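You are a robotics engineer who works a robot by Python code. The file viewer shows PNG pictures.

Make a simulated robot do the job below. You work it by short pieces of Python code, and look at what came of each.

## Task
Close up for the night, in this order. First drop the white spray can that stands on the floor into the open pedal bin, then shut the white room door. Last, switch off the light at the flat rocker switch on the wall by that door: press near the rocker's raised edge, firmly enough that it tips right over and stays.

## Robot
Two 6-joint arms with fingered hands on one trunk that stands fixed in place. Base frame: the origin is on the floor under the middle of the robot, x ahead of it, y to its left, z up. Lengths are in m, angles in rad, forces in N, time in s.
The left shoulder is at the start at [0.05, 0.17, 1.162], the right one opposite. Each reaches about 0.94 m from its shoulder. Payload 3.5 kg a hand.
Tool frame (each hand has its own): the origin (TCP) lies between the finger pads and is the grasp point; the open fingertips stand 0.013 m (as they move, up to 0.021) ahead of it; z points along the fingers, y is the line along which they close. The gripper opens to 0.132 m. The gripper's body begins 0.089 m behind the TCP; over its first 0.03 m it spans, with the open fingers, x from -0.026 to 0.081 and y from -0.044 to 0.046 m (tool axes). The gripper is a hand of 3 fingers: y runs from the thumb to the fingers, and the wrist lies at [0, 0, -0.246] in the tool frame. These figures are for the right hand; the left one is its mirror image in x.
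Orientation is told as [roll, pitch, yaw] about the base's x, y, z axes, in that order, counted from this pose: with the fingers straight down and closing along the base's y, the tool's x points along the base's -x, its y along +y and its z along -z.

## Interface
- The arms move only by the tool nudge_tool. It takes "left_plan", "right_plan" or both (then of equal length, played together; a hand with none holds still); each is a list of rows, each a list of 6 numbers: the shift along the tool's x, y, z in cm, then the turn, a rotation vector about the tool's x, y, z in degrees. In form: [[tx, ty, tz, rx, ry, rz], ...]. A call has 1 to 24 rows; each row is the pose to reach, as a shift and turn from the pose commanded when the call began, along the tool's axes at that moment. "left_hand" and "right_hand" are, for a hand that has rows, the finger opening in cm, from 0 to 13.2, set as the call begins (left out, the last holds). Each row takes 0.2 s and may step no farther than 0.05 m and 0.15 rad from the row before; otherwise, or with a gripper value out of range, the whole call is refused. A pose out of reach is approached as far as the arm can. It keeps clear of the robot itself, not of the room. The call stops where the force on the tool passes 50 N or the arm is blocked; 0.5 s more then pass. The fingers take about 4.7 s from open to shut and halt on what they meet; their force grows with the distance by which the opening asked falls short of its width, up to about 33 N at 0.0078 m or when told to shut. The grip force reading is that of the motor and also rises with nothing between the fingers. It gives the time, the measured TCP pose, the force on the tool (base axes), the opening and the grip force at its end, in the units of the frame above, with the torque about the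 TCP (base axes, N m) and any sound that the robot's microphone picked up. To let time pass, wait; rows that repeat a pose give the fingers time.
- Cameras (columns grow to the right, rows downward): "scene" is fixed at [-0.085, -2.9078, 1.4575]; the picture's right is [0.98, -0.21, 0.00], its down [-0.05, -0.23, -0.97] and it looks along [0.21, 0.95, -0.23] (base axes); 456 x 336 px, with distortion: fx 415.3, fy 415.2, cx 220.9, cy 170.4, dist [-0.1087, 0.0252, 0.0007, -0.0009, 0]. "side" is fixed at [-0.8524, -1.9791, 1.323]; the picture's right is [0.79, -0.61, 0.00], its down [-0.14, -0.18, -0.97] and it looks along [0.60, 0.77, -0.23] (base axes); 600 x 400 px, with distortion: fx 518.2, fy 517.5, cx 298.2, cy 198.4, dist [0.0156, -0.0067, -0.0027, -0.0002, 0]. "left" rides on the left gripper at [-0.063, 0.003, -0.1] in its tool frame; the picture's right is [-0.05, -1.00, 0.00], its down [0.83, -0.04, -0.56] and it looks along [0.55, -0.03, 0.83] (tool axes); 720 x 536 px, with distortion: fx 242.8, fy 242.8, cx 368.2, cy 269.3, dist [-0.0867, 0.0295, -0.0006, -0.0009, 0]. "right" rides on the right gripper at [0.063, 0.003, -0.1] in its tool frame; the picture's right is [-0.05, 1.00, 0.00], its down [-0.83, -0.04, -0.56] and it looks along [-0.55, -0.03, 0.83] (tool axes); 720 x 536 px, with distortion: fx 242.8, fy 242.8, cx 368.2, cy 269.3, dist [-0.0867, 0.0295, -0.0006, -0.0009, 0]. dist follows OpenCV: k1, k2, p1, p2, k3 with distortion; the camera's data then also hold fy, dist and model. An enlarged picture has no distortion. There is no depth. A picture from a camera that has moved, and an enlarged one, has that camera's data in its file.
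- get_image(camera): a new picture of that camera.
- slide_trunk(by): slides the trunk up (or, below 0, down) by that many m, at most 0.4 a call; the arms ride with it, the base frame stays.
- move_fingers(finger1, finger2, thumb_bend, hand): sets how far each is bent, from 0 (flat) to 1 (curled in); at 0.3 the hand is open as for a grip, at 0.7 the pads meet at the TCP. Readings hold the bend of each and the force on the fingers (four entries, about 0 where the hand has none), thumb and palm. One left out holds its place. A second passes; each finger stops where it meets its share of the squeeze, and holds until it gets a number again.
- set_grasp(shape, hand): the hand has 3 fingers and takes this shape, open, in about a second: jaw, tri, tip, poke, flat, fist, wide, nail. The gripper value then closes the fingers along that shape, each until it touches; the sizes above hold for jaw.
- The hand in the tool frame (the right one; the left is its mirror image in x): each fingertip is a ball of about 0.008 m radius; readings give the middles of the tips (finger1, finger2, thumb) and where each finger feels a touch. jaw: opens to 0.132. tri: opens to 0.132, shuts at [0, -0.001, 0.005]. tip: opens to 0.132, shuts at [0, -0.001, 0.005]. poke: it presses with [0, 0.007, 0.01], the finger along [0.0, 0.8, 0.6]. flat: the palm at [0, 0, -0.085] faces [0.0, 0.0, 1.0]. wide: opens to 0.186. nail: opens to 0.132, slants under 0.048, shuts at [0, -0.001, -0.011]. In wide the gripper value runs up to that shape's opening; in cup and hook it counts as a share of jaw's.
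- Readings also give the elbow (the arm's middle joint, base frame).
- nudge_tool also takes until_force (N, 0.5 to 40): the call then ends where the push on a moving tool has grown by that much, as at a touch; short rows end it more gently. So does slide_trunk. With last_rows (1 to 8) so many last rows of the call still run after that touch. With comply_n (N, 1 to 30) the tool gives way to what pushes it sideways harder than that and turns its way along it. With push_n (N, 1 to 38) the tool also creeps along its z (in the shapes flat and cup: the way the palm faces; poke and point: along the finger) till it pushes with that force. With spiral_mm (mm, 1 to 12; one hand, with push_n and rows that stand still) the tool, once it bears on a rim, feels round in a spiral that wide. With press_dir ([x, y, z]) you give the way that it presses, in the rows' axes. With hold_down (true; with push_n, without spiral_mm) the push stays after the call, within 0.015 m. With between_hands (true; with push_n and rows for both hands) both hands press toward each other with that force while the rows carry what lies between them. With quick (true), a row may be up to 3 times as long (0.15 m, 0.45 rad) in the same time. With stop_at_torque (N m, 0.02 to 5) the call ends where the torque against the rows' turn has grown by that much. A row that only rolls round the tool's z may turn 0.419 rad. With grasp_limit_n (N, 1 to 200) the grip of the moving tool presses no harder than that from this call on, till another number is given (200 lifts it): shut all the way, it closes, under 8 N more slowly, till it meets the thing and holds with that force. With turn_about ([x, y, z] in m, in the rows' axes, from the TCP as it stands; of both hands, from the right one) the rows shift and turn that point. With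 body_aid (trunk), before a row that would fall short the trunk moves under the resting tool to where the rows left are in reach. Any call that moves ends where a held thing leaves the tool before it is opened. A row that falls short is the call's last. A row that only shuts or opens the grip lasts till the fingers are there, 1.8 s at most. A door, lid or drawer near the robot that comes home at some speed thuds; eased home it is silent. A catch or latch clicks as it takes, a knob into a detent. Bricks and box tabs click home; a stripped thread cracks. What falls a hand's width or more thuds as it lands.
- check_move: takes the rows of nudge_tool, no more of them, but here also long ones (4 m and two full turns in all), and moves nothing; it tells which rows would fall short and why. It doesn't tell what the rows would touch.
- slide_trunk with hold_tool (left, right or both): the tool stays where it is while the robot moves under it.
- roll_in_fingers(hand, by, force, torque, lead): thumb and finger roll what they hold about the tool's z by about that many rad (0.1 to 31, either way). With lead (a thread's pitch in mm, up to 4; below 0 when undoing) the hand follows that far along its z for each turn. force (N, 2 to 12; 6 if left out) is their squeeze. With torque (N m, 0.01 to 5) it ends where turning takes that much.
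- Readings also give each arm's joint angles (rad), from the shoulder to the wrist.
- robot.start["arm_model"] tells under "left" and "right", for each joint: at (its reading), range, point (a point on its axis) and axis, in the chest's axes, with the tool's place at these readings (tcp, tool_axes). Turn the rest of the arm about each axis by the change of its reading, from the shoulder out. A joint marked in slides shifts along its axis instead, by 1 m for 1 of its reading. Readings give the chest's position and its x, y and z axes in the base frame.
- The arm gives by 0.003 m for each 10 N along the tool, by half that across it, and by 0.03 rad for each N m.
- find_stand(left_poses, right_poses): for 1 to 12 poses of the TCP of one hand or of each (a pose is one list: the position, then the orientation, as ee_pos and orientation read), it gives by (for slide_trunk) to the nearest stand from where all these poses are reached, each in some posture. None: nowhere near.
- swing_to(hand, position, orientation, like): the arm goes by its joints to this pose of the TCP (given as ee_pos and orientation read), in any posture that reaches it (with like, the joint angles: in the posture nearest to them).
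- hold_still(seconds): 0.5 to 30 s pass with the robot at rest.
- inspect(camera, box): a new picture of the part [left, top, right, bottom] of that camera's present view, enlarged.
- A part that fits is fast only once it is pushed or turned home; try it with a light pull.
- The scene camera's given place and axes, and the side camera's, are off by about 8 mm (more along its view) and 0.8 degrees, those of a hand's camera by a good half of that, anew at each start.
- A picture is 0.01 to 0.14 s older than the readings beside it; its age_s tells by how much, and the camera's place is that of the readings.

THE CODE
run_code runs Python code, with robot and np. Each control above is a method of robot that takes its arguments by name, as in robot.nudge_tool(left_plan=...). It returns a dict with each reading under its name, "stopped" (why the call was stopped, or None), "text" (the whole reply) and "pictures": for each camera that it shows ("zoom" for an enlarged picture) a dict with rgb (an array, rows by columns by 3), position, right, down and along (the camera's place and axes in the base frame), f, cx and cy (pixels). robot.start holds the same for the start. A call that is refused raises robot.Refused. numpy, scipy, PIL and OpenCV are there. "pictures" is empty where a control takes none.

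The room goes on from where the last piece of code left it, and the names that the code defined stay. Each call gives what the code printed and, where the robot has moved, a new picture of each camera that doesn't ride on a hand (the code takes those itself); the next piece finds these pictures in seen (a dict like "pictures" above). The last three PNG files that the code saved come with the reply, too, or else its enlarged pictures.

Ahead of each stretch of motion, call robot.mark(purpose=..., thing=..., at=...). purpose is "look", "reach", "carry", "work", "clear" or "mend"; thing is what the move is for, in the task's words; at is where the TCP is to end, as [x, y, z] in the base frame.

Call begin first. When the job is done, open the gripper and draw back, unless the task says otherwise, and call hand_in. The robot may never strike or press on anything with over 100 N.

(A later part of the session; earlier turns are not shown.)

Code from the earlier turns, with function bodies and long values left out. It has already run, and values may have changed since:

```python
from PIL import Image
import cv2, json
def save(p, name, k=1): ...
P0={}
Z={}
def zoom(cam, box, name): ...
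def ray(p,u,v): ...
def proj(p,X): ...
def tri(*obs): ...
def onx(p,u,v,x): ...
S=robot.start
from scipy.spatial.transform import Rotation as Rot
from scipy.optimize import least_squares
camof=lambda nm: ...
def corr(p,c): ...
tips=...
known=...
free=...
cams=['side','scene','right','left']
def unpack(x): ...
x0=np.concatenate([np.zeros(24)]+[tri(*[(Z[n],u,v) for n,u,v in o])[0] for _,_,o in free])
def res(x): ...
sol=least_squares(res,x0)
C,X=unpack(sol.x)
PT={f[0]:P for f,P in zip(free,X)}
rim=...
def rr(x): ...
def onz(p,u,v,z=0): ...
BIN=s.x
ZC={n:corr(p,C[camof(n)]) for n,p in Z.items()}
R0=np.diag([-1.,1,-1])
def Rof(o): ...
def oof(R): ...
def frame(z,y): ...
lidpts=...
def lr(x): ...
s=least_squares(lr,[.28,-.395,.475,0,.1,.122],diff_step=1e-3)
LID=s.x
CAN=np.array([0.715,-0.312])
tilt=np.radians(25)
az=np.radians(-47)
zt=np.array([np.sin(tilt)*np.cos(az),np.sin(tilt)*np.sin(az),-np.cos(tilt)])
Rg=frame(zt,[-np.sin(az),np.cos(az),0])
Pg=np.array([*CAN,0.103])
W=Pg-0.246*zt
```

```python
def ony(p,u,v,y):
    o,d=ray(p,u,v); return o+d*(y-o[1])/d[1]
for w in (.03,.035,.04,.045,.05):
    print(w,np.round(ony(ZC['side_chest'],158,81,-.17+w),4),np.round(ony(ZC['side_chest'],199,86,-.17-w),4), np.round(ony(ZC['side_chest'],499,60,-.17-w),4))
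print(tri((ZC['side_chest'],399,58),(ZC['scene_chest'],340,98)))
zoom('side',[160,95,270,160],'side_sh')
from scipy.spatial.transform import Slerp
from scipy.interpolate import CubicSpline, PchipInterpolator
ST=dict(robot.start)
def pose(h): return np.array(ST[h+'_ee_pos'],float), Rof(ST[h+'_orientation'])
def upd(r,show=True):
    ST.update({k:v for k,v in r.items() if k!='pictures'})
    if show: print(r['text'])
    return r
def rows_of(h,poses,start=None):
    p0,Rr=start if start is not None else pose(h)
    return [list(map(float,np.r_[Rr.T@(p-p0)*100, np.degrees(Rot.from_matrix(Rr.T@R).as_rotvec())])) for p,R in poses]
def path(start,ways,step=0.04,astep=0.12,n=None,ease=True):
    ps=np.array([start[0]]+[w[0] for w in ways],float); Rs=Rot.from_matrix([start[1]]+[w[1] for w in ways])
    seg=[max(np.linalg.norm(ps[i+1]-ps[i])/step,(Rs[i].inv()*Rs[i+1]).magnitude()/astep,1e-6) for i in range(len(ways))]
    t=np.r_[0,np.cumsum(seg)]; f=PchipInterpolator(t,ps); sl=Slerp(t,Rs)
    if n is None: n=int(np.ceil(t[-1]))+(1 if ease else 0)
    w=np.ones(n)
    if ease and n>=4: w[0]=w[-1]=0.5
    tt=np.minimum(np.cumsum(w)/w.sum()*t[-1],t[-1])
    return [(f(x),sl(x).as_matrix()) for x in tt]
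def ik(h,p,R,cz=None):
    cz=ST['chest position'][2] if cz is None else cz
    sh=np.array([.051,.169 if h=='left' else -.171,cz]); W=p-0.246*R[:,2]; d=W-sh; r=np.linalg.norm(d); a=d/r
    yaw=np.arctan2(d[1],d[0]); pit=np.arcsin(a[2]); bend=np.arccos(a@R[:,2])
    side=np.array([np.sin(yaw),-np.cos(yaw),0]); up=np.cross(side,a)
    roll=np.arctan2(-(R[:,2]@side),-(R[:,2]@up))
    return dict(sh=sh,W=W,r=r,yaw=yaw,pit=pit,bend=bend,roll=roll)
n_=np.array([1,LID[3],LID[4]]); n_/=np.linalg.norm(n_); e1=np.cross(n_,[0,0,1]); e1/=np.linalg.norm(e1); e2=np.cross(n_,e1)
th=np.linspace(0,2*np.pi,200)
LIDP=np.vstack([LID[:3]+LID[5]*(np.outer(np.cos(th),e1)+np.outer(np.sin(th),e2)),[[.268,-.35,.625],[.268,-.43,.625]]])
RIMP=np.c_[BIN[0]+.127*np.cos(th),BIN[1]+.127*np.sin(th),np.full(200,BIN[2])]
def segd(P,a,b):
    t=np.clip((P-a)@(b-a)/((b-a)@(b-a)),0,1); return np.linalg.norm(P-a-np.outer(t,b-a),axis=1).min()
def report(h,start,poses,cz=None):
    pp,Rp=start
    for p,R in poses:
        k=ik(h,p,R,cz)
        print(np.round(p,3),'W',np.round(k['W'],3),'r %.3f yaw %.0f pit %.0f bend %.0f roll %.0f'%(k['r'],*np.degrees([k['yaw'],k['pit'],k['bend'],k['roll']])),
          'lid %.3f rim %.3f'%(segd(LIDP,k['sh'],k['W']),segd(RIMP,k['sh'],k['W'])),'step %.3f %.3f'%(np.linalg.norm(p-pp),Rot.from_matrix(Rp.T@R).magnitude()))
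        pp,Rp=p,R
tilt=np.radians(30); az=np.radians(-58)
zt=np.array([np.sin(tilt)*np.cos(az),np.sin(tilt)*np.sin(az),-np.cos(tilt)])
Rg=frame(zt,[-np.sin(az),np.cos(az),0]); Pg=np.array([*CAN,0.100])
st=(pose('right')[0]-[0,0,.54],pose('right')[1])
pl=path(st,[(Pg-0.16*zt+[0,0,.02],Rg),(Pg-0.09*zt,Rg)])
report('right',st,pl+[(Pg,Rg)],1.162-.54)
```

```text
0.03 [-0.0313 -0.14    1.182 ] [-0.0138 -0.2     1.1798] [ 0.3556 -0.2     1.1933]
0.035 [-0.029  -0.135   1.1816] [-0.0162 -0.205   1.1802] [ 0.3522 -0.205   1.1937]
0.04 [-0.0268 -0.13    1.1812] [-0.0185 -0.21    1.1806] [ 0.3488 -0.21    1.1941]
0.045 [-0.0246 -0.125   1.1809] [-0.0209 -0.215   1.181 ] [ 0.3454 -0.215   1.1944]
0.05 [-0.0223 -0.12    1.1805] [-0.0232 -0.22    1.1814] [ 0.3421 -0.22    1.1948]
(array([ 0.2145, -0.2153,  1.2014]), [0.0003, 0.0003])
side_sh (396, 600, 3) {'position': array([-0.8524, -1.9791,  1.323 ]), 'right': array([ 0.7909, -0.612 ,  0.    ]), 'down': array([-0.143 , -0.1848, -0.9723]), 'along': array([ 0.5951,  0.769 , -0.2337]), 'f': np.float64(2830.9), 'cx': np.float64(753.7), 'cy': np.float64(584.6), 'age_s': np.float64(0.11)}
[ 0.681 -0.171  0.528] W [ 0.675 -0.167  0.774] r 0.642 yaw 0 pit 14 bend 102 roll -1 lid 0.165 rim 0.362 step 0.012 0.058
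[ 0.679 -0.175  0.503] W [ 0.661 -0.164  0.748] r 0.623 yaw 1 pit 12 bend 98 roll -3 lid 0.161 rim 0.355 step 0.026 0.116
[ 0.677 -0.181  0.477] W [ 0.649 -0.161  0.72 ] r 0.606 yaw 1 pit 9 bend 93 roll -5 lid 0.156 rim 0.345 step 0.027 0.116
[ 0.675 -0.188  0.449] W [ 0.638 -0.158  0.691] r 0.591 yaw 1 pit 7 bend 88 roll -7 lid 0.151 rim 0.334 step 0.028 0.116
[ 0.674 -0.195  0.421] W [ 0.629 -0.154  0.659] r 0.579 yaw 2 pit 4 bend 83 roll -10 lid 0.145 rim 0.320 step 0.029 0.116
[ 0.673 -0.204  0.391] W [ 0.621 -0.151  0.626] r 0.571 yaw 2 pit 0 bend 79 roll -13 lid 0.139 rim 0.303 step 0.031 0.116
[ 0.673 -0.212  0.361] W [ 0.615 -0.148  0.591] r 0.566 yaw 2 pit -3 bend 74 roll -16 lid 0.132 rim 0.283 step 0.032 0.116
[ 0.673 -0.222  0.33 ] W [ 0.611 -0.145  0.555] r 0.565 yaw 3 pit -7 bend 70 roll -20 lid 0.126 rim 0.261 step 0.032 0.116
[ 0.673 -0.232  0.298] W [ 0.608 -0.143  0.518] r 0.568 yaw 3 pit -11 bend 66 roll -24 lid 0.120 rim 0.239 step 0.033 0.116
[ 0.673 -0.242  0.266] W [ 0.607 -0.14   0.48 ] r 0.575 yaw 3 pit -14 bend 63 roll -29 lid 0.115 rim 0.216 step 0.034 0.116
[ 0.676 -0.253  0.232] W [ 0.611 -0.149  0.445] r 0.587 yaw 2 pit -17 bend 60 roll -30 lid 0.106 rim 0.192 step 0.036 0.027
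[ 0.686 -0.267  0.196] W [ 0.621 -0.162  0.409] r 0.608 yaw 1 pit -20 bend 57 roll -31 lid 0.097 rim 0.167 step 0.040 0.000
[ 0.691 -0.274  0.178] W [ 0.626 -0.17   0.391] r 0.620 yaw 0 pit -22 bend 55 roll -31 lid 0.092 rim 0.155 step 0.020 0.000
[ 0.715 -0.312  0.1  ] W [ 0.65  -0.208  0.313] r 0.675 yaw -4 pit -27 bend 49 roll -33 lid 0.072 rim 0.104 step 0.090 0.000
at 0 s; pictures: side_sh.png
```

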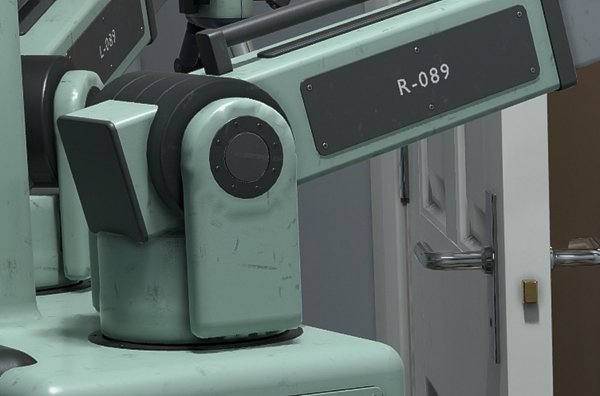

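```python
robot.mark(purpose='reach',thing='white spray can',at=[float(x) for x in Pg])
r=upd(robot.slide_trunk(by=-0.4),False); print(r['stopped'])
if not r['stopped']:
    r=upd(robot.slide_trunk(by=-0.15))
A=robot.get_image(camera='right')['pictures']['right']; save(A,'r1.png',1.5)
uv=proj(A,[*CAN,.167]); print(uv)
zoom('right',[int(uv[0]-45),int(uv[1]-35),int(uv[0]+55),int(uv[1]+40)],'r_can1')
B=robot.get_image(camera='left')['pictures']['left']; save(B,'l1.png',1.5)
```

```text
None
clock: 8.1
left_ee_pos: [0.4906, 0.6251, 0.5685]
left_orientation: [-0.002, -0.001, 0.0]
left_ft_force: [-0.2, -0.2, -0.1]
left_moment: [-0.04, -0.04, -0.04]
left_finger_gap: 0.1319
left_gripper_force: 0.2
left_shape: jaw
left_bend: [0.3, 0.3, 0.3]
left_finger forces: [0.0, 0.0, 0.0, 0.1, 0.1, 0.0]
left_fingertips: [[-0.0118, 0.074, 0.0048], [0.0122, 0.0733, 0.0053], [0.0, -0.0747, 0.0043]]
left_joint angles: [0.799, 1.881, 0.0, 0.244, 0.0, -1.883, 0.771]
left_elbow: [0.4253, 0.5548, 0.7864]
right_ee_pos: [0.6833, -0.1708, 0.5302]
right_orientation: [-0.001, 0.0, 0.0]
right_ft_force: [-0.5, 0.3, -0.6]
right_moment: [0.01, -0.02, 0.03]
right_finger_gap: 0.1317
right_gripper_force: 0.1
right_shape: jaw
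right_bend: [0.3, 0.3, 0.3]
right_finger forces: [0.0, 0.1, 0.0, 0.1, 0.0, 0.0]
right_fingertips: [[0.0116, 0.0741, 0.0047], [-0.0108, 0.0734, 0.005], [0.0004, -0.0751, 0.004]]
right_joint angles: [0.0, 1.826, 0.0, 0.234, 0.0, -1.826, -1.571]
right_elbow: [0.5878, -0.1682, 0.7518]
trunk travel left (down, up): [-0.097, 0.613]
chest position: [0.0002, -0.0008, 0.6128]
chest axes: [[1.0, 0.0, -0.0002], [0.0, 1.0, -0.0005], [0.0002, 0.0005, 1.0]]
[293.96141609 178.50797765]
r_can1 (540, 720, 3) {'position': array([ 0.6168, -0.1673,  0.6308]), 'right': array([ 0.0532,  0.9985, -0.0018]), 'down': array([ 0.8311, -0.0433,  0.5546]), 'along': array([ 0.5537, -0.031 , -0.8321]), 'f': np.float64(1646.8), 'cx': np.float64(851.5), 'cy': np.float64(889.3), 'age_s': np.float64(0.114)}
at 8 s; pictures: scene, side, r1.png, r_can1.png, l1.png
```

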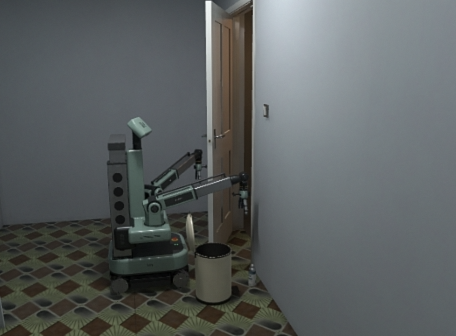

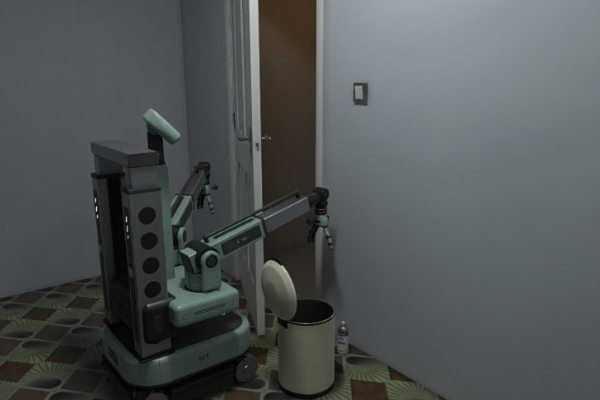

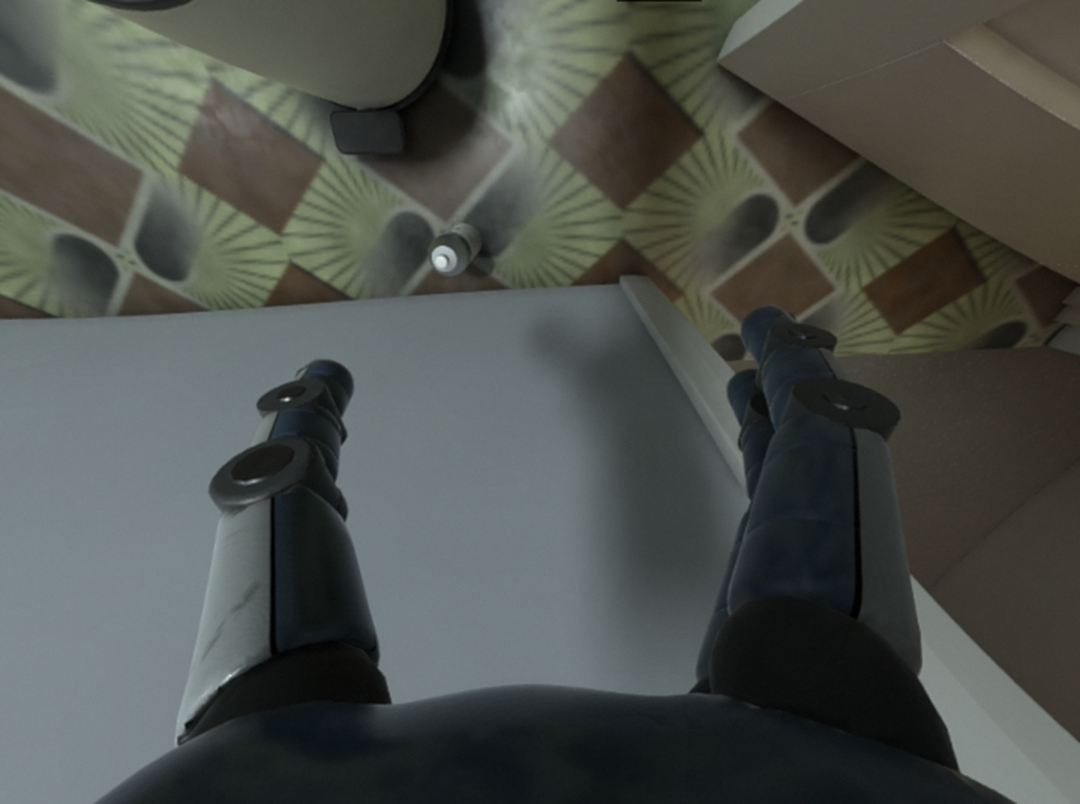

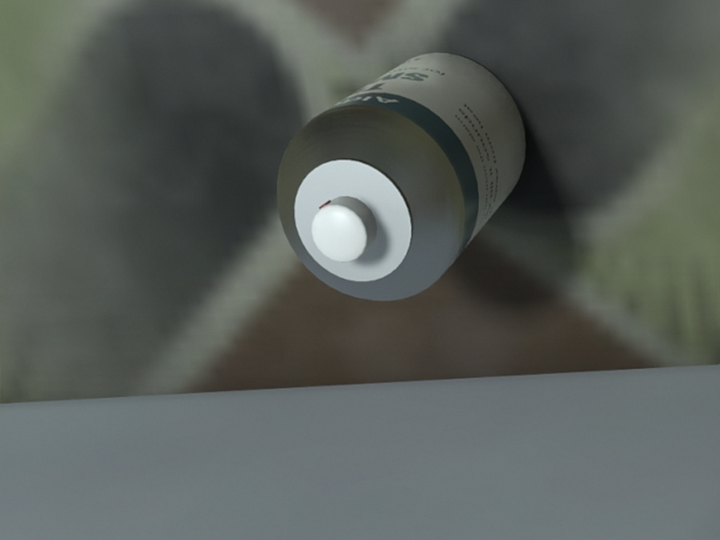

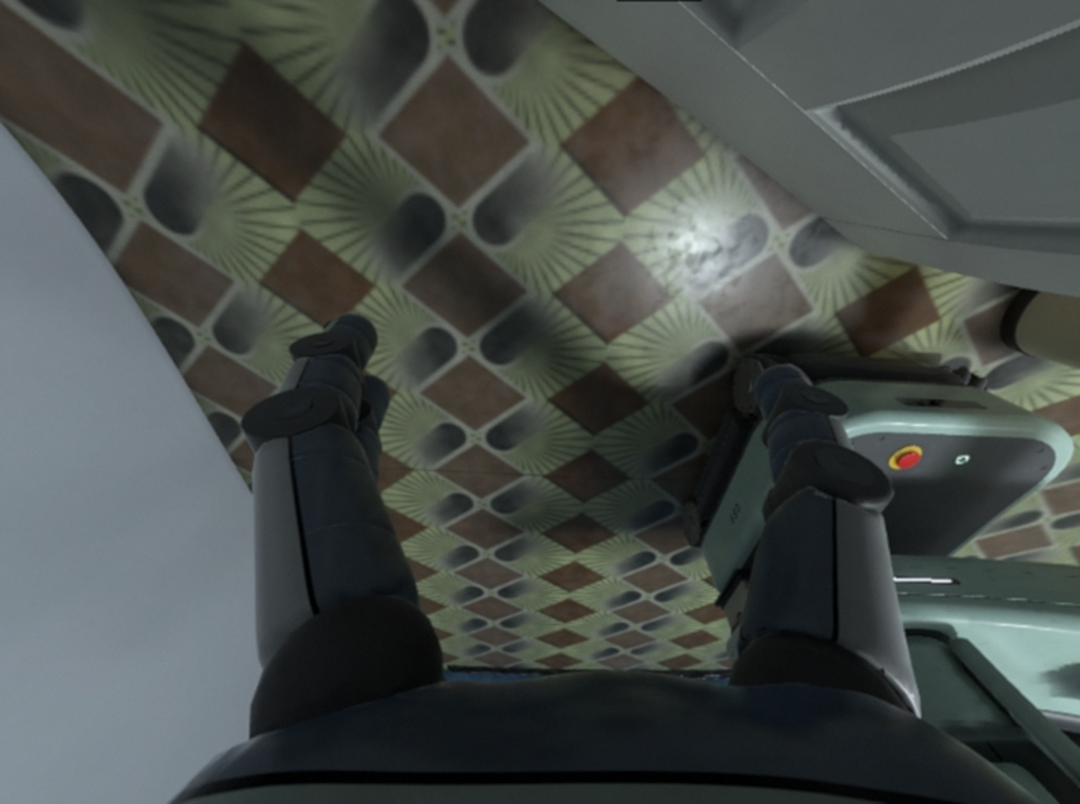

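```python
p=Z['r_can1']; pc=corr(p,C['right'])
for q in (p,pc):
    print('nozzle',np.round(onz(q,339,232,.167),4),'collar',np.round(onz(q,353,220,.150),4),'wall',np.round(onz(q,0,404,0),4),np.round(onz(q,719,365,0),4))
    print('dia',np.linalg.norm(onz(q,277,200,.123)-onz(q,466,205,.123)))
zoom('side',[205,60,345,200],'side_door3')
zoom('scene',[170,70,280,180],'scene_door3')
zoom('side',[220,110,290,165],'side_handle')
```

```text
nozzle [ 0.7073 -0.3102  0.167 ] collar [ 0.7077 -0.3109  0.15  ] wall [ 0.7952 -0.5063  0.    ] [ 0.7949 -0.2283  0.    ]
dia 0.05465043059581202
nozzle [ 0.7088 -0.3075  0.167 ] collar [ 0.7093 -0.3081  0.15  ] wall [ 0.797  -0.5026  0.    ] [ 0.7968 -0.225   0.    ]
dia 0.05459357916451944
side_door3 (396, 600, 3) {'position': array([-0.8524, -1.9791,  1.323 ]), 'right': array([ 0.7909, -0.612 ,  0.    ]), 'down': array([-0.143 , -0.1848, -0.9723]), 'along': array([ 0.5951,  0.769 , -0.2337]), 'f': np.float64(1466.9), 'cx': np.float64(365.5), 'cy': np.float64(391.0), 'age_s': np.float64(0.12)}
scene_door3 (334, 456, 3) {'position': array([-0.085 , -2.9078,  1.4575]), 'right': array([ 0.9773, -0.212 ,  0.    ]), 'down': array([-0.0495, -0.2284, -0.9723]), 'along': array([ 0.2061,  0.9502, -0.2337]), 'f': np.float64(1249.8), 'cx': np.float64(215.2), 'cy': np.float64(305.1), 'age_s': np.float64(0.1)}
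side_handle (396, 600, 3) {'position': array([-0.8524, -1.9791,  1.323 ]), 'right': array([ 0.7909, -0.612 ,  0.    ]), 'down': array([-0.143 , -0.1848, -0.9723]), 'along': array([ 0.5951,  0.769 , -0.2337]), 'f': np.float64(3728.8), 'cx': np.float64(610.4), 'cy': np.float64(635.6), 'age_s': np.float64(0.12)}
at 8 s; pictures: side_door3.png, scene_door3.png, side_handle.png
```

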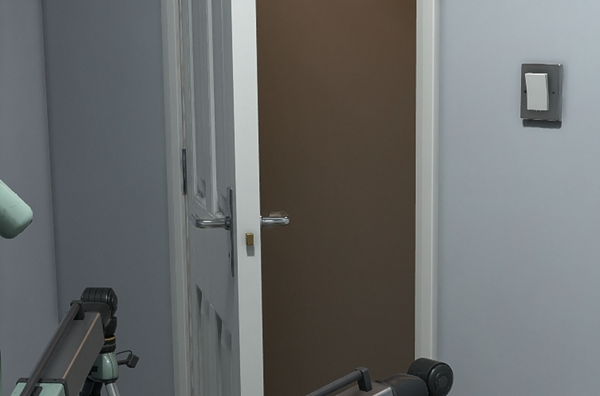

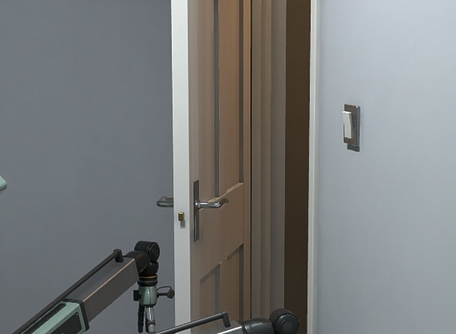

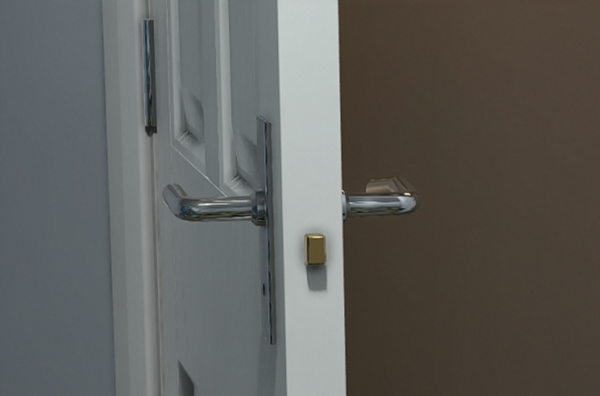

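```python
CAN=np.array([0.710,-0.310]); Pg=np.array([*CAN,0.100])
st=pose('right')
pl=path(st,[(Pg-0.16*zt+[0,0,.02],Rg),(Pg-0.08*zt,Rg)])
rows=rows_of('right',pl)
ck=robot.check_move(right_plan=rows+rows_of('right',[(Pg,Rg)])); print(ck['text'])
```

```text
every row is in reach
right fingertips at the last pose, as now bent (base frame): [[0.768, -0.263, 0.09], [0.779, -0.281, 0.102], [0.647, -0.35, 0.096]]
at 8 s; pictures: scene, side
```

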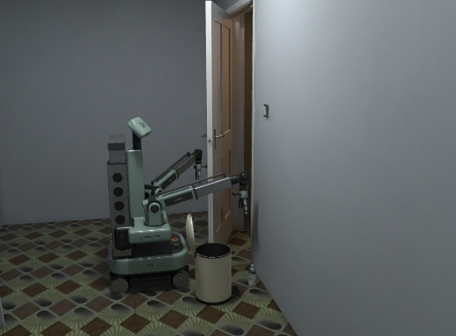

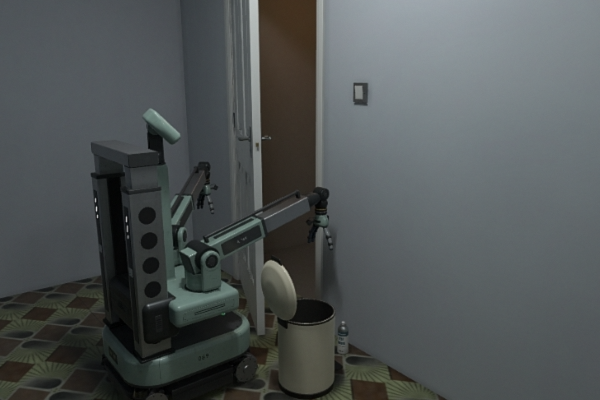

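```python
robot.mark(purpose='reach',thing='white spray can',at=[float(x) for x in Pg])
r=upd(robot.nudge_tool(right_plan=rows,right_hand=8.8))
print(list(r['pictures'].keys()))
A=robot.get_image(camera='right')['pictures']['right']; save(A,'r2.png',1.5)
uv=proj(A,[*CAN,.167]); print(uv, proj(A,[*CAN,.0]))
zoom('right',[270,130,470,400],'r_can2')
zoom('side',[200,190,400,380],'side_can3')
```

```text
clock: 11.3
left_ee_pos: [0.4906, 0.6251, 0.568]
left_orientation: [-0.002, -0.001, 0.0]
left_ft_force: [0.9, -0.2, -0.3]
left_moment: [0.0, 0.01, 0.0]
left_finger_gap: 0.1319
left_gripper_force: 0.0
left_shape: jaw
left_bend: [0.3, 0.3, 0.3]
left_finger forces: [0.1, 0.1, 0.1, 0.0, 0.1, 0.1]
left_fingertips: [[-0.0118, 0.074, 0.0048], [0.0122, 0.0733, 0.0053], [0.0, -0.0747, 0.0043]]
left_joint angles: [0.799, 1.881, 0.0, 0.244, 0.0, -1.881, 0.771]
left_elbow: [0.4253, 0.5548, 0.7864]
right_ee_pos: [0.6883, -0.2758, 0.1692]
right_orientation: [0.001, -0.521, -1.009]
right_ft_force: [-0.5, 0.2, 0.2]
right_moment: [0.01, 0.03, -0.01]
right_finger_gap: 0.0874
right_gripper_force: 0.1
right_shape: jaw
right_bend: [0.43, 0.43, 0.43]
right_finger forces: [0.1, 0.0, 0.0, 0.0, 0.0, 0.1]
right_fingertips: [[0.0123, 0.0515, 0.0058], [-0.0119, 0.0518, 0.0049], [0.0004, -0.0534, 0.0033]]
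right_joint angles: [0.002, 1.19, 0.0, 0.195, -0.538, -0.965, -0.302]
right_elbow: [0.5279, -0.1711, 0.4214]
right joints allow a turn about the tool's z of: [3.316, -2.618]
trunk travel left (down, up): [-0.097, 0.613]
chest position: [0.0002, -0.0008, 0.6128]
chest axes: [[1.0, 0.0, -0.0002], [0.0, 1.0, -0.0005], [0.0002, 0.0005, 1.0]]
[]
[373.10125934 289.34015484] [367.16339983 129.64488593]
r_can2 (540, 720, 3) {'position': array([ 0.6341, -0.185 ,  0.2252]), 'right': array([0.8704, 0.4917, 0.0246]), 'down': array([ 0.2001, -0.3988,  0.8949]), 'along': array([ 0.4498, -0.774 , -0.4456]), 'f': np.float64(467.1), 'cx': np.float64(355.8), 'cy': np.float64(278.4), 'age_s': np.float64(0.12)}
side_can3 (396, 600, 3) {'position': array([-0.8524, -1.9791,  1.323 ]), 'right': array([ 0.7909, -0.612 ,  0.    ]), 'down': array([-0.143 , -0.1848, -0.9723]), 'along': array([ 0.5951,  0.769 , -0.2337]), 'f': np.float64(1076.9), 'cx': np.float64(296.1), 'cy': np.float64(17.4), 'age_s': np.float64(0.126)}
at 11 s; pictures: scene, side, r2.png, r_can2.png, side_can3.png
```

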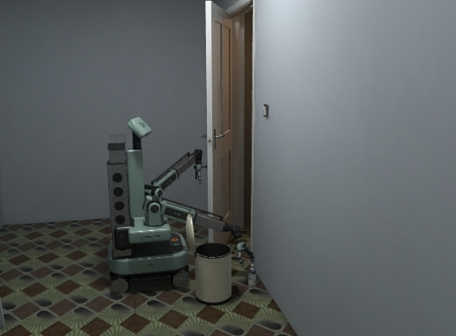

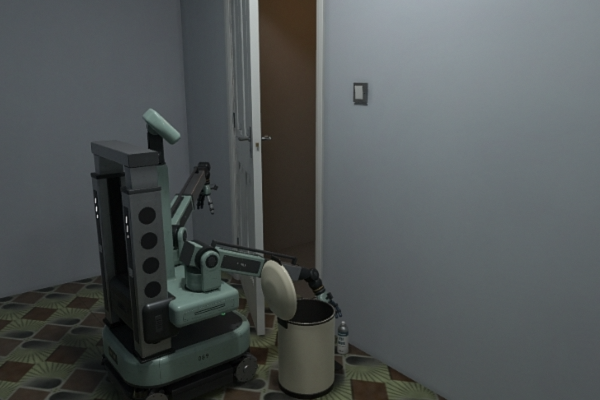

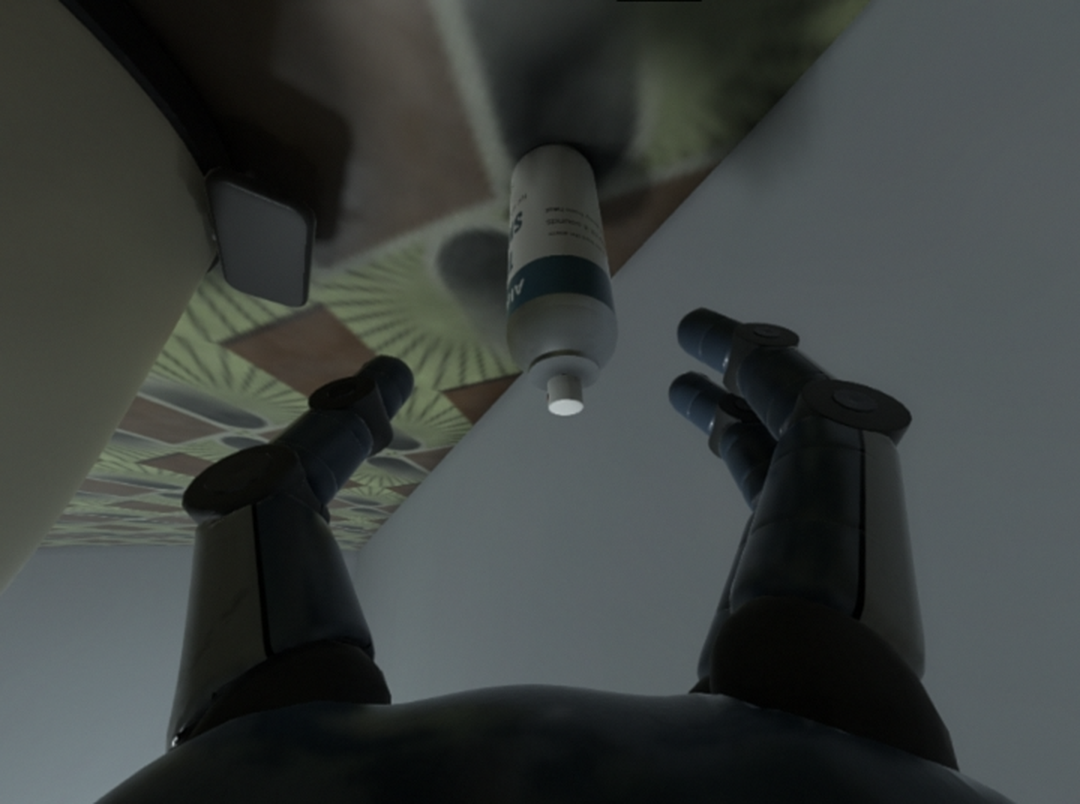

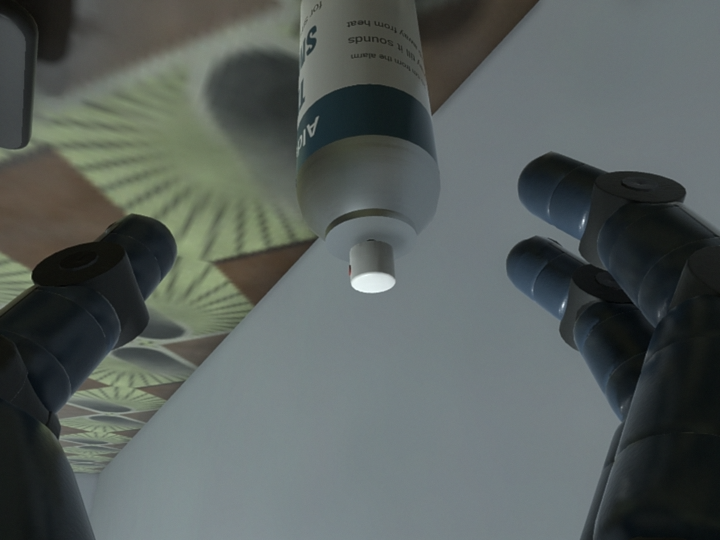

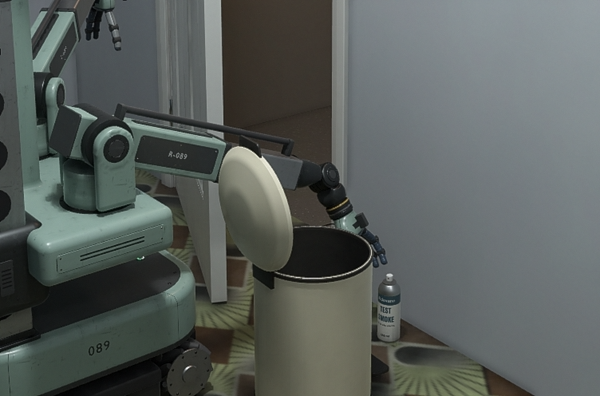

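```python
p=Z['r_can2']; P,R=pose('right')
for t,uv in zip(ST['right_fingertips'],[(549,186),(532,265),(149,244)]): print(proj(p,P+R@np.array(t)),uv)
print(tri((Z['r_can1'],339,232),(p,373,282)))
print(tri((Z['r_can1'],339,232),(p,373,282),(ZC['side_can2'],304.5,86)))
# hand camera correction in its own axes
def hcorr(p,c):
    M=np.column_stack([p['right'],p['down'],p['along']]); return corr(p,np.r_[M@c[:3],M@c[3:]])
def res2(x):
    c=x[:6]; N=x[6:9]; r=list(c[:3]/.004)+list(c[3:]/np.radians(.35))
    q=hcorr(p,c)
    for t,uv in zip(ST['right_fingertips'],[(549,186),(532,265),(149,244)]): r+=list((proj(q,P+R@np.array(t))-uv)/2.5)
    r+=list((proj(q,N)-[373,282])/2)+list((proj(hcorr(Z['r_can1'],c),N)-[339,232])/6)+list((proj(hcorr(Z['r_can'],c),N)-[415.5,393])/2)+list((proj(ZC['side_can2'],N)-[304.5,86])/6)
    return r
s=least_squares(res2,np.r_[np.zeros(6),CAN,.167]); HC=s.x[:6]; N=s.x[6:]; print(s.cost,np.round(HC[:3],4),np.round(np.degrees(HC[3:]),2),np.round(N,4))
q=hcorr(p,HC)
# distance from apparent width
o,d1=ray(q,296,185); o,d2=ray(q,440,180); ang=np.arccos(d1@d2); dm=(d1+d2)/np.linalg.norm(d1+d2); print('dome centre',o+dm*0.0265/np.sin(ang/2))
Ac=hcorr(A,HC); print('base near edge',onz(Ac,556/1.5,144/1.5,0.002),'wall',onz(Ac,620/1.5,270/1.5),onz(Ac,850/1.5,25/1.5),onz(Ac,420/1.5,483/1.5))
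print('nozzle in tool at grasp',Rg.T@(N-np.r_[N[:2],.1]))
```

```text
[565.03696286 203.12483432] (549, 186)
[550.22941825 285.30944765] (532, 265)
[159.02994792 267.27447313] (149, 244)
(array([ 0.7125, -0.3133,  0.152 ]), [0.0028, 0.0028])
(array([ 0.7124, -0.3098,  0.1605]), [0.0046, 0.0063, 0.0072])
6.3020556614103285 [ 0.0023  0.0056 -0.0021] [-0.02  0.51 -0.2 ] [ 0.7165 -0.308   0.1598]
dome centre [ 0.71240779 -0.30188217  0.12200923]
base near edge [ 0.70176498 -0.28160474  0.002     ] wall [ 7.99147558e-01 -3.41967135e-01 -2.77555756e-17] [ 0.79802959 -0.16777197  0.        ] [ 8.01096245e-01 -1.12084782e+00 -2.77555756e-17]
nozzle in tool at grasp [-2.99180708e-02 -8.52858309e-19 -5.18196187e-02]
at 11 s; pictures: none, as the robot has not moved
```

```python
CAN=np.array([0.715,-0.307]); Pg=np.array([*CAN,0.096])
robot.mark(purpose='reach',thing='white spray can',at=[float(x) for x in Pg])
st=pose('right')
pl=path(st,[(Pg,Rg)],step=0.022)
r=upd(robot.nudge_tool(right_plan=rows_of('right',pl)),False)
def brief(h):
    print(ST['clock'],'stopped:',ST['stopped'],{k[len(h)+1:]:ST[k] for k in ST if k.startswith(h+'_')})
brief('right')
if not r['stopped'] and max(r['right_finger forces'])<1:
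    r=upd(robot.nudge_tool(right_plan=[[0]*6]*2,right_hand=0,grasp_limit_n=16)); 
A=robot.get_image(camera='right')['pictures']['right']; save(A,'r3.png',1.5)
zoom('side',[290,280,390,370],'side_can4')
```

```text
12.9 stopped: None {'ee_pos': [0.7146, -0.306, 0.0956], 'orientation': [-0.001, -0.522, -1.018], 'ft_force': [0.5, 0.2, -0.6], 'moment': [-0.01, 0.03, -0.02], 'finger_gap': 0.0874, 'gripper_force': 0.1, 'shape': 'jaw', 'bend': [0.43, 0.43, 0.43], 'finger forces': [0.1, 0.0, 0.1, 0.0, 0.0, 0.0], 'fingertips': [[0.0123, 0.0515, 0.0058], [-0.0119, 0.0518, 0.0049], [0.0004, -0.0534, 0.0033]], 'joint angles': [0.052, 1.107, 0.0, 0.253, -0.564, -0.874, -0.288], 'elbow': [0.5631, -0.195, 0.3563]}
clock: 15.8
left_ee_pos: [0.4906, 0.6251, 0.568]
left_orientation: [-0.002, -0.001, 0.0]
left_ft_force: [-0.4, -1.7, 0.2]
left_mean force: [-0.08, -0.19, -0.05]
left_moment: [0.01, 0.0, 0.02]
left_finger_gap: 0.1319
left_gripper_force: 0.0
left_shape: jaw
left_bend: [0.3, 0.3, 0.3]
left_finger forces: [0.0, 0.0, 0.1, 0.0, 0.1, 0.0]
left_fingertips: [[-0.0118, 0.074, 0.0048], [0.0122, 0.0733, 0.0053], [0.0, -0.0747, 0.0043]]
left_joint angles: [0.799, 1.881, 0.0, 0.244, 0.0, -1.881, 0.771]
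left_elbow: [0.4253, 0.5548, 0.7864]
right_ee_pos: [0.7144, -0.3057, 0.0953]
right_orientation: [-0.001, -0.52, -1.018]
right_ft_force: [0.0, -0.2, -0.7]
right_mean force: [-0.03, -0.12, 0.04]
right_moment: [-0.02, 0.0, 0.02]
right_finger_gap: 0.0453
right_gripper_force: 15.8
right_shape: jaw
right_bend: [0.56, 0.58, 0.56]
right_finger forces: [7.1, 7.1, 0.1, 0.1, 14.5, 0.0]
right_fingertips: [[0.0115, 0.0311, 0.005], [-0.0122, 0.0267, 0.0051], [-0.0009, -0.0321, 0.0042]]
right_touch: [[0.0112, 0.0259, 0.0043], [-0.009, 0.0236, 0.0038], [-0.0001, -0.0258, 0.0032]]
right_joint angles: [0.052, 1.105, 0.0, 0.253, -0.564, -0.874, -0.288]
right_elbow: [0.5584, -0.1971, 0.3537]
right joints allow a turn about the tool's z of: [3.316, -2.618]
trunk travel left (down, up): [-0.097, 0.613]
chest position: [0.0002, -0.0008, 0.6128]
chest axes: [[1.0, 0.0, -0.0002], [0.0, 1.0, -0.0004], [0.0002, 0.0004, 1.0]]
side_can4 (396, 600, 3) {'position': array([-0.8524, -1.9791,  1.323 ]), 'right': array([ 0.7909, -0.612 ,  0.    ]), 'down': array([-0.143 , -0.1848, -0.9723]), 'along': array([ 0.5951,  0.769 , -0.2337]), 'f': np.float64(2272.7), 'cx': np.float64(116.6), 'cy': np.float64(-358.7), 'age_s': np.float64(0.131)}
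at 16 s; pictures: scene, side, r3.png, side_can4.png
```

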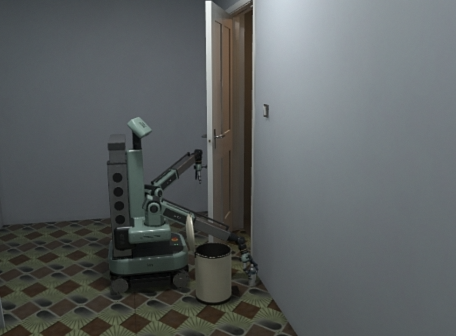

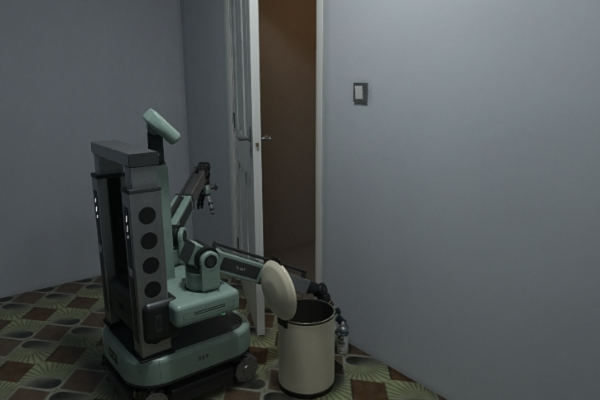

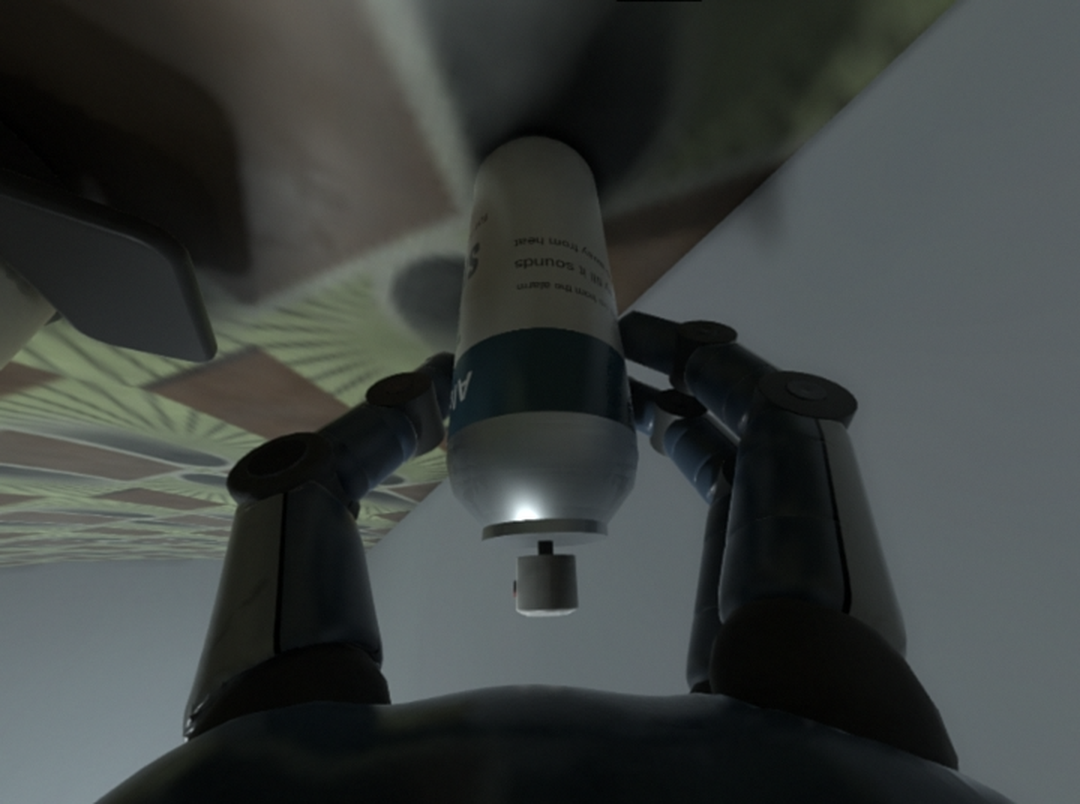

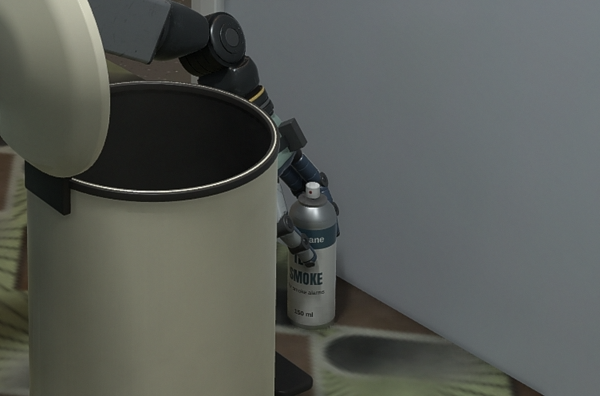

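```python
Pg_,Rg_=pose('right')
canax=Rg_.T@np.array([0,0,1.])
HS=[((0,0,-z),.036) for z in (.14,.17,.2)]+[((0,0,-.246),.047),((0,.018,-.11),.032),((0,-.018,-.11),.032),((.07,0,-.105),.025),((-.035,0,-.11),.02)]+\
   [((x,y,z),.014) for x in(-.014,.014) for y,z in((.05,.005),(.066,-.04),(-.05,.005),(-.066,-.04),(.045,-.07),(-.045,-.07))]+\
   [(tuple(canax*h+[.003,0,0]),.03) for h in (-.08,-.05,-.02,.01,.04)]
HSc=np.array([h[0] for h in HS]); HSr=np.array([h[1] for h in HS])
LIDA=np.vstack([LIDP[::4],LIDP[-2:]]+[LID[:3]+k*(LIDP[:200:6]-LID[:3]) for k in(.3,.65)])
RIMA=np.vstack([np.c_[BIN[0]+rr_*np.cos(th[::3]),BIN[1]+rr_*np.sin(th[::3]),np.full(len(th[::3]),z)] for rr_,z in((.114,.348),(.127,.348),(.114,.31),(.114,.27),(.114,.23),(.114,.19))])
def boxd(Pts,k):
    a=(k['W']-k['sh'])/k['r']; side=np.array([np.sin(k['yaw']),-np.cos(k['yaw']),0]); up=np.cross(side,a)
    L=(Pts-k['sh'])@np.c_[a,side,up]; out=9
    for lo,hi in (([0,-.048,-.075],[.33,.048,.1]),([.3,-.036,-.042],[k['r']-.09,.036,.09]),([.3,-.035,-.035],[k['r'],.035,.035])):
        out=min(out,np.linalg.norm(np.maximum(np.maximum(lo-L,L-hi),0),axis=1).min())
    return out
def clr(p,R,cz):
    k=ik('right',p,R,cz); H=p+HSc@R.T
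    hd=lambda Q:(np.linalg.norm(H[:,None]-Q[None],axis=2)-HSr[:,None]).min()
    return np.array([boxd(LIDA,k),hd(LIDA),hd(RIMA)]),k
cz=1.013
for zt_ in (.36,.33,.30):
    best=[]
    for tl in (10,15,20,25,30):
        for azz in (-75,-90,-105,-120,-135,-150):
            for yy in (-58,-80,-100):
                for dx in (0,.015,.03):
                    for dy in (-.03,-.015,0):
                        t_,a_=np.radians([tl,azz]); z_=np.array([np.sin(t_)*np.cos(a_),np.sin(t_)*np.sin(a_),-np.cos(t_)])
                        R=frame(z_,[-np.sin(np.radians(yy)),np.cos(np.radians(yy)),0]); p=np.array([BIN[0]+dx,BIN[1]+dy,zt_])
                        c,k=clr(p,R,cz)
                        if k['pit']<np.radians(-50): continue
                        ang=Rot.from_matrix(Rg_.T@R).magnitude(); ct=np.degrees(np.arccos((R@canax)[2]))
                        best.append((round(c.min()-.01*ang-.0004*ct,4),tl,azz,yy,dx,dy,np.round(c,3).tolist(),round(ang,2),round(ct),round(np.degrees(k['pit']))))
    best.sort(reverse=True); print(zt_,*best[:4],sep='\n')
```

```text
0.36
(np.float64(0.034), 25, -90, -58, 0, -0.015, [0.051, 0.045, 0.042], 0.26, 14, -48)
(np.float64(0.0338), 25, -105, -100, 0, 0, [0.07, 0.044, 0.043], 0.75, 5, -46)
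(np.float64(0.0337), 25, -75, -58, 0, 0, [0.041, 0.039, 0.039], 0.16, 9, -50)
(np.float64(0.0334), 20, -75, -58, 0, 0, [0.043, 0.04, 0.042], 0.21, 12, -48)
0.33
(np.float64(0.0263), 20, -90, -80, 0, -0.015, [0.036, 0.037, 0.035], 0.44, 11, -48)
(np.float64(0.0257), 20, -90, -58, 0, -0.015, [0.036, 0.043, 0.035], 0.28, 16, -48)
(np.float64(0.0252), 25, -90, -80, 0, -0.03, [0.034, 0.037, 0.032], 0.43, 6, -49)
(np.float64(0.0235), 20, -90, -80, 0, -0.03, [0.033, 0.037, 0.032], 0.44, 11, -48)
0.3
(np.float64(0.0184), 15, -105, -58, 0, -0.015, [0.032, 0.044, 0.031], 0.39, 22, -48)
(np.float64(0.0182), 15, -120, -58, 0, -0.015, [0.037, 0.047, 0.033], 0.46, 26, -47)
(np.float64(0.0169), 20, -105, -80, 0, -0.03, [0.034, 0.04, 0.027], 0.5, 14, -48)
(np.float64(0.0162), 20, -90, -58, 0.015, -0.03, [0.03, 0.058, 0.025], 0.28, 16, -49)
at 16 s; pictures: none, as the robot has not moved
```

```python
t_,a_,yy=np.radians([20,-98,-70]); z_=np.array([np.sin(t_)*np.cos(a_),np.sin(t_)*np.sin(a_),-np.cos(t_)])
Rd=frame(z_,[-np.sin(yy),np.cos(yy),0]); Pd=np.array([BIN[0]+.002,BIN[1]-.015,.33])
robot.mark(purpose='carry',thing='white spray can',at=[float(x) for x in Pd])
r=upd(robot.slide_trunk(by=0.4),False); brief('right'); print(ST['chest position'])
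A=robot.get_image(camera='right')['pictures']['right']; Ac=hcorr(A,HC)
im=cv2.resize(np.asarray(A['rgb']).astype(np.uint8),None,fx=1.5,fy=1.5,interpolation=cv2.INTER_CUBIC)
for a in np.linspace(0,2*np.pi,24):
    u,v=(proj(Ac,[BIN[0]+BIN[3]*np.cos(a),BIN[1]+BIN[3]*np.sin(a),BIN[2]])+.5)*1.5-.5; cv2.circle(im,(int(u),int(v)),2,(255,0,0),-1)
Image.fromarray(im).save('r4.png')
zoom('side',[200,150,400,380],'side_can5')
```

```text
21.0 stopped: None {'ee_pos': [0.7163, -0.3064, 0.4959], 'orientation': [-0.001, -0.522, -1.018], 'ft_force': [0.6, -0.5, -1.5], 'moment': [-0.01, 0.0, -0.01], 'finger_gap': 0.0453, 'gripper_force': 16.3, 'shape': 'jaw', 'bend': [0.56, 0.58, 0.56], 'finger forces': [7.2, 7.0, 0.1, 0.1, 14.7, 0.0], 'fingertips': [[0.0115, 0.0311, 0.005], [-0.0122, 0.0267, 0.0051], [-0.0009, -0.0321, 0.0042]], 'joint angles': [0.052, 1.107, 0.0, 0.253, -0.564, -0.874, -0.288], 'elbow': [0.5634, -0.1974, 0.7555], 'mean force': [-0.03, -0.12, 0.04], 'touch': [[0.0104, 0.0264, 0.0042], [-0.0086, 0.0223, 0.0035], [0.0006, -0.0259, 0.004]]}
[0.0011, 0.0015, 1.0112]
side_can5 (396, 600, 3) {'position': array([-0.8524, -1.9791,  1.323 ]), 'right': array([ 0.7909, -0.612 ,  0.    ]), 'down': array([-0.143 , -0.1848, -0.9723]), 'along': array([ 0.5951,  0.769 , -0.2337]), 'f': np.float64(889.9), 'cx': np.float64(296.8), 'cy': np.float64(83.0), 'age_s': np.float64(0.104)}
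at 21 s; pictures: scene, side, r4.png, side_can5.png
```

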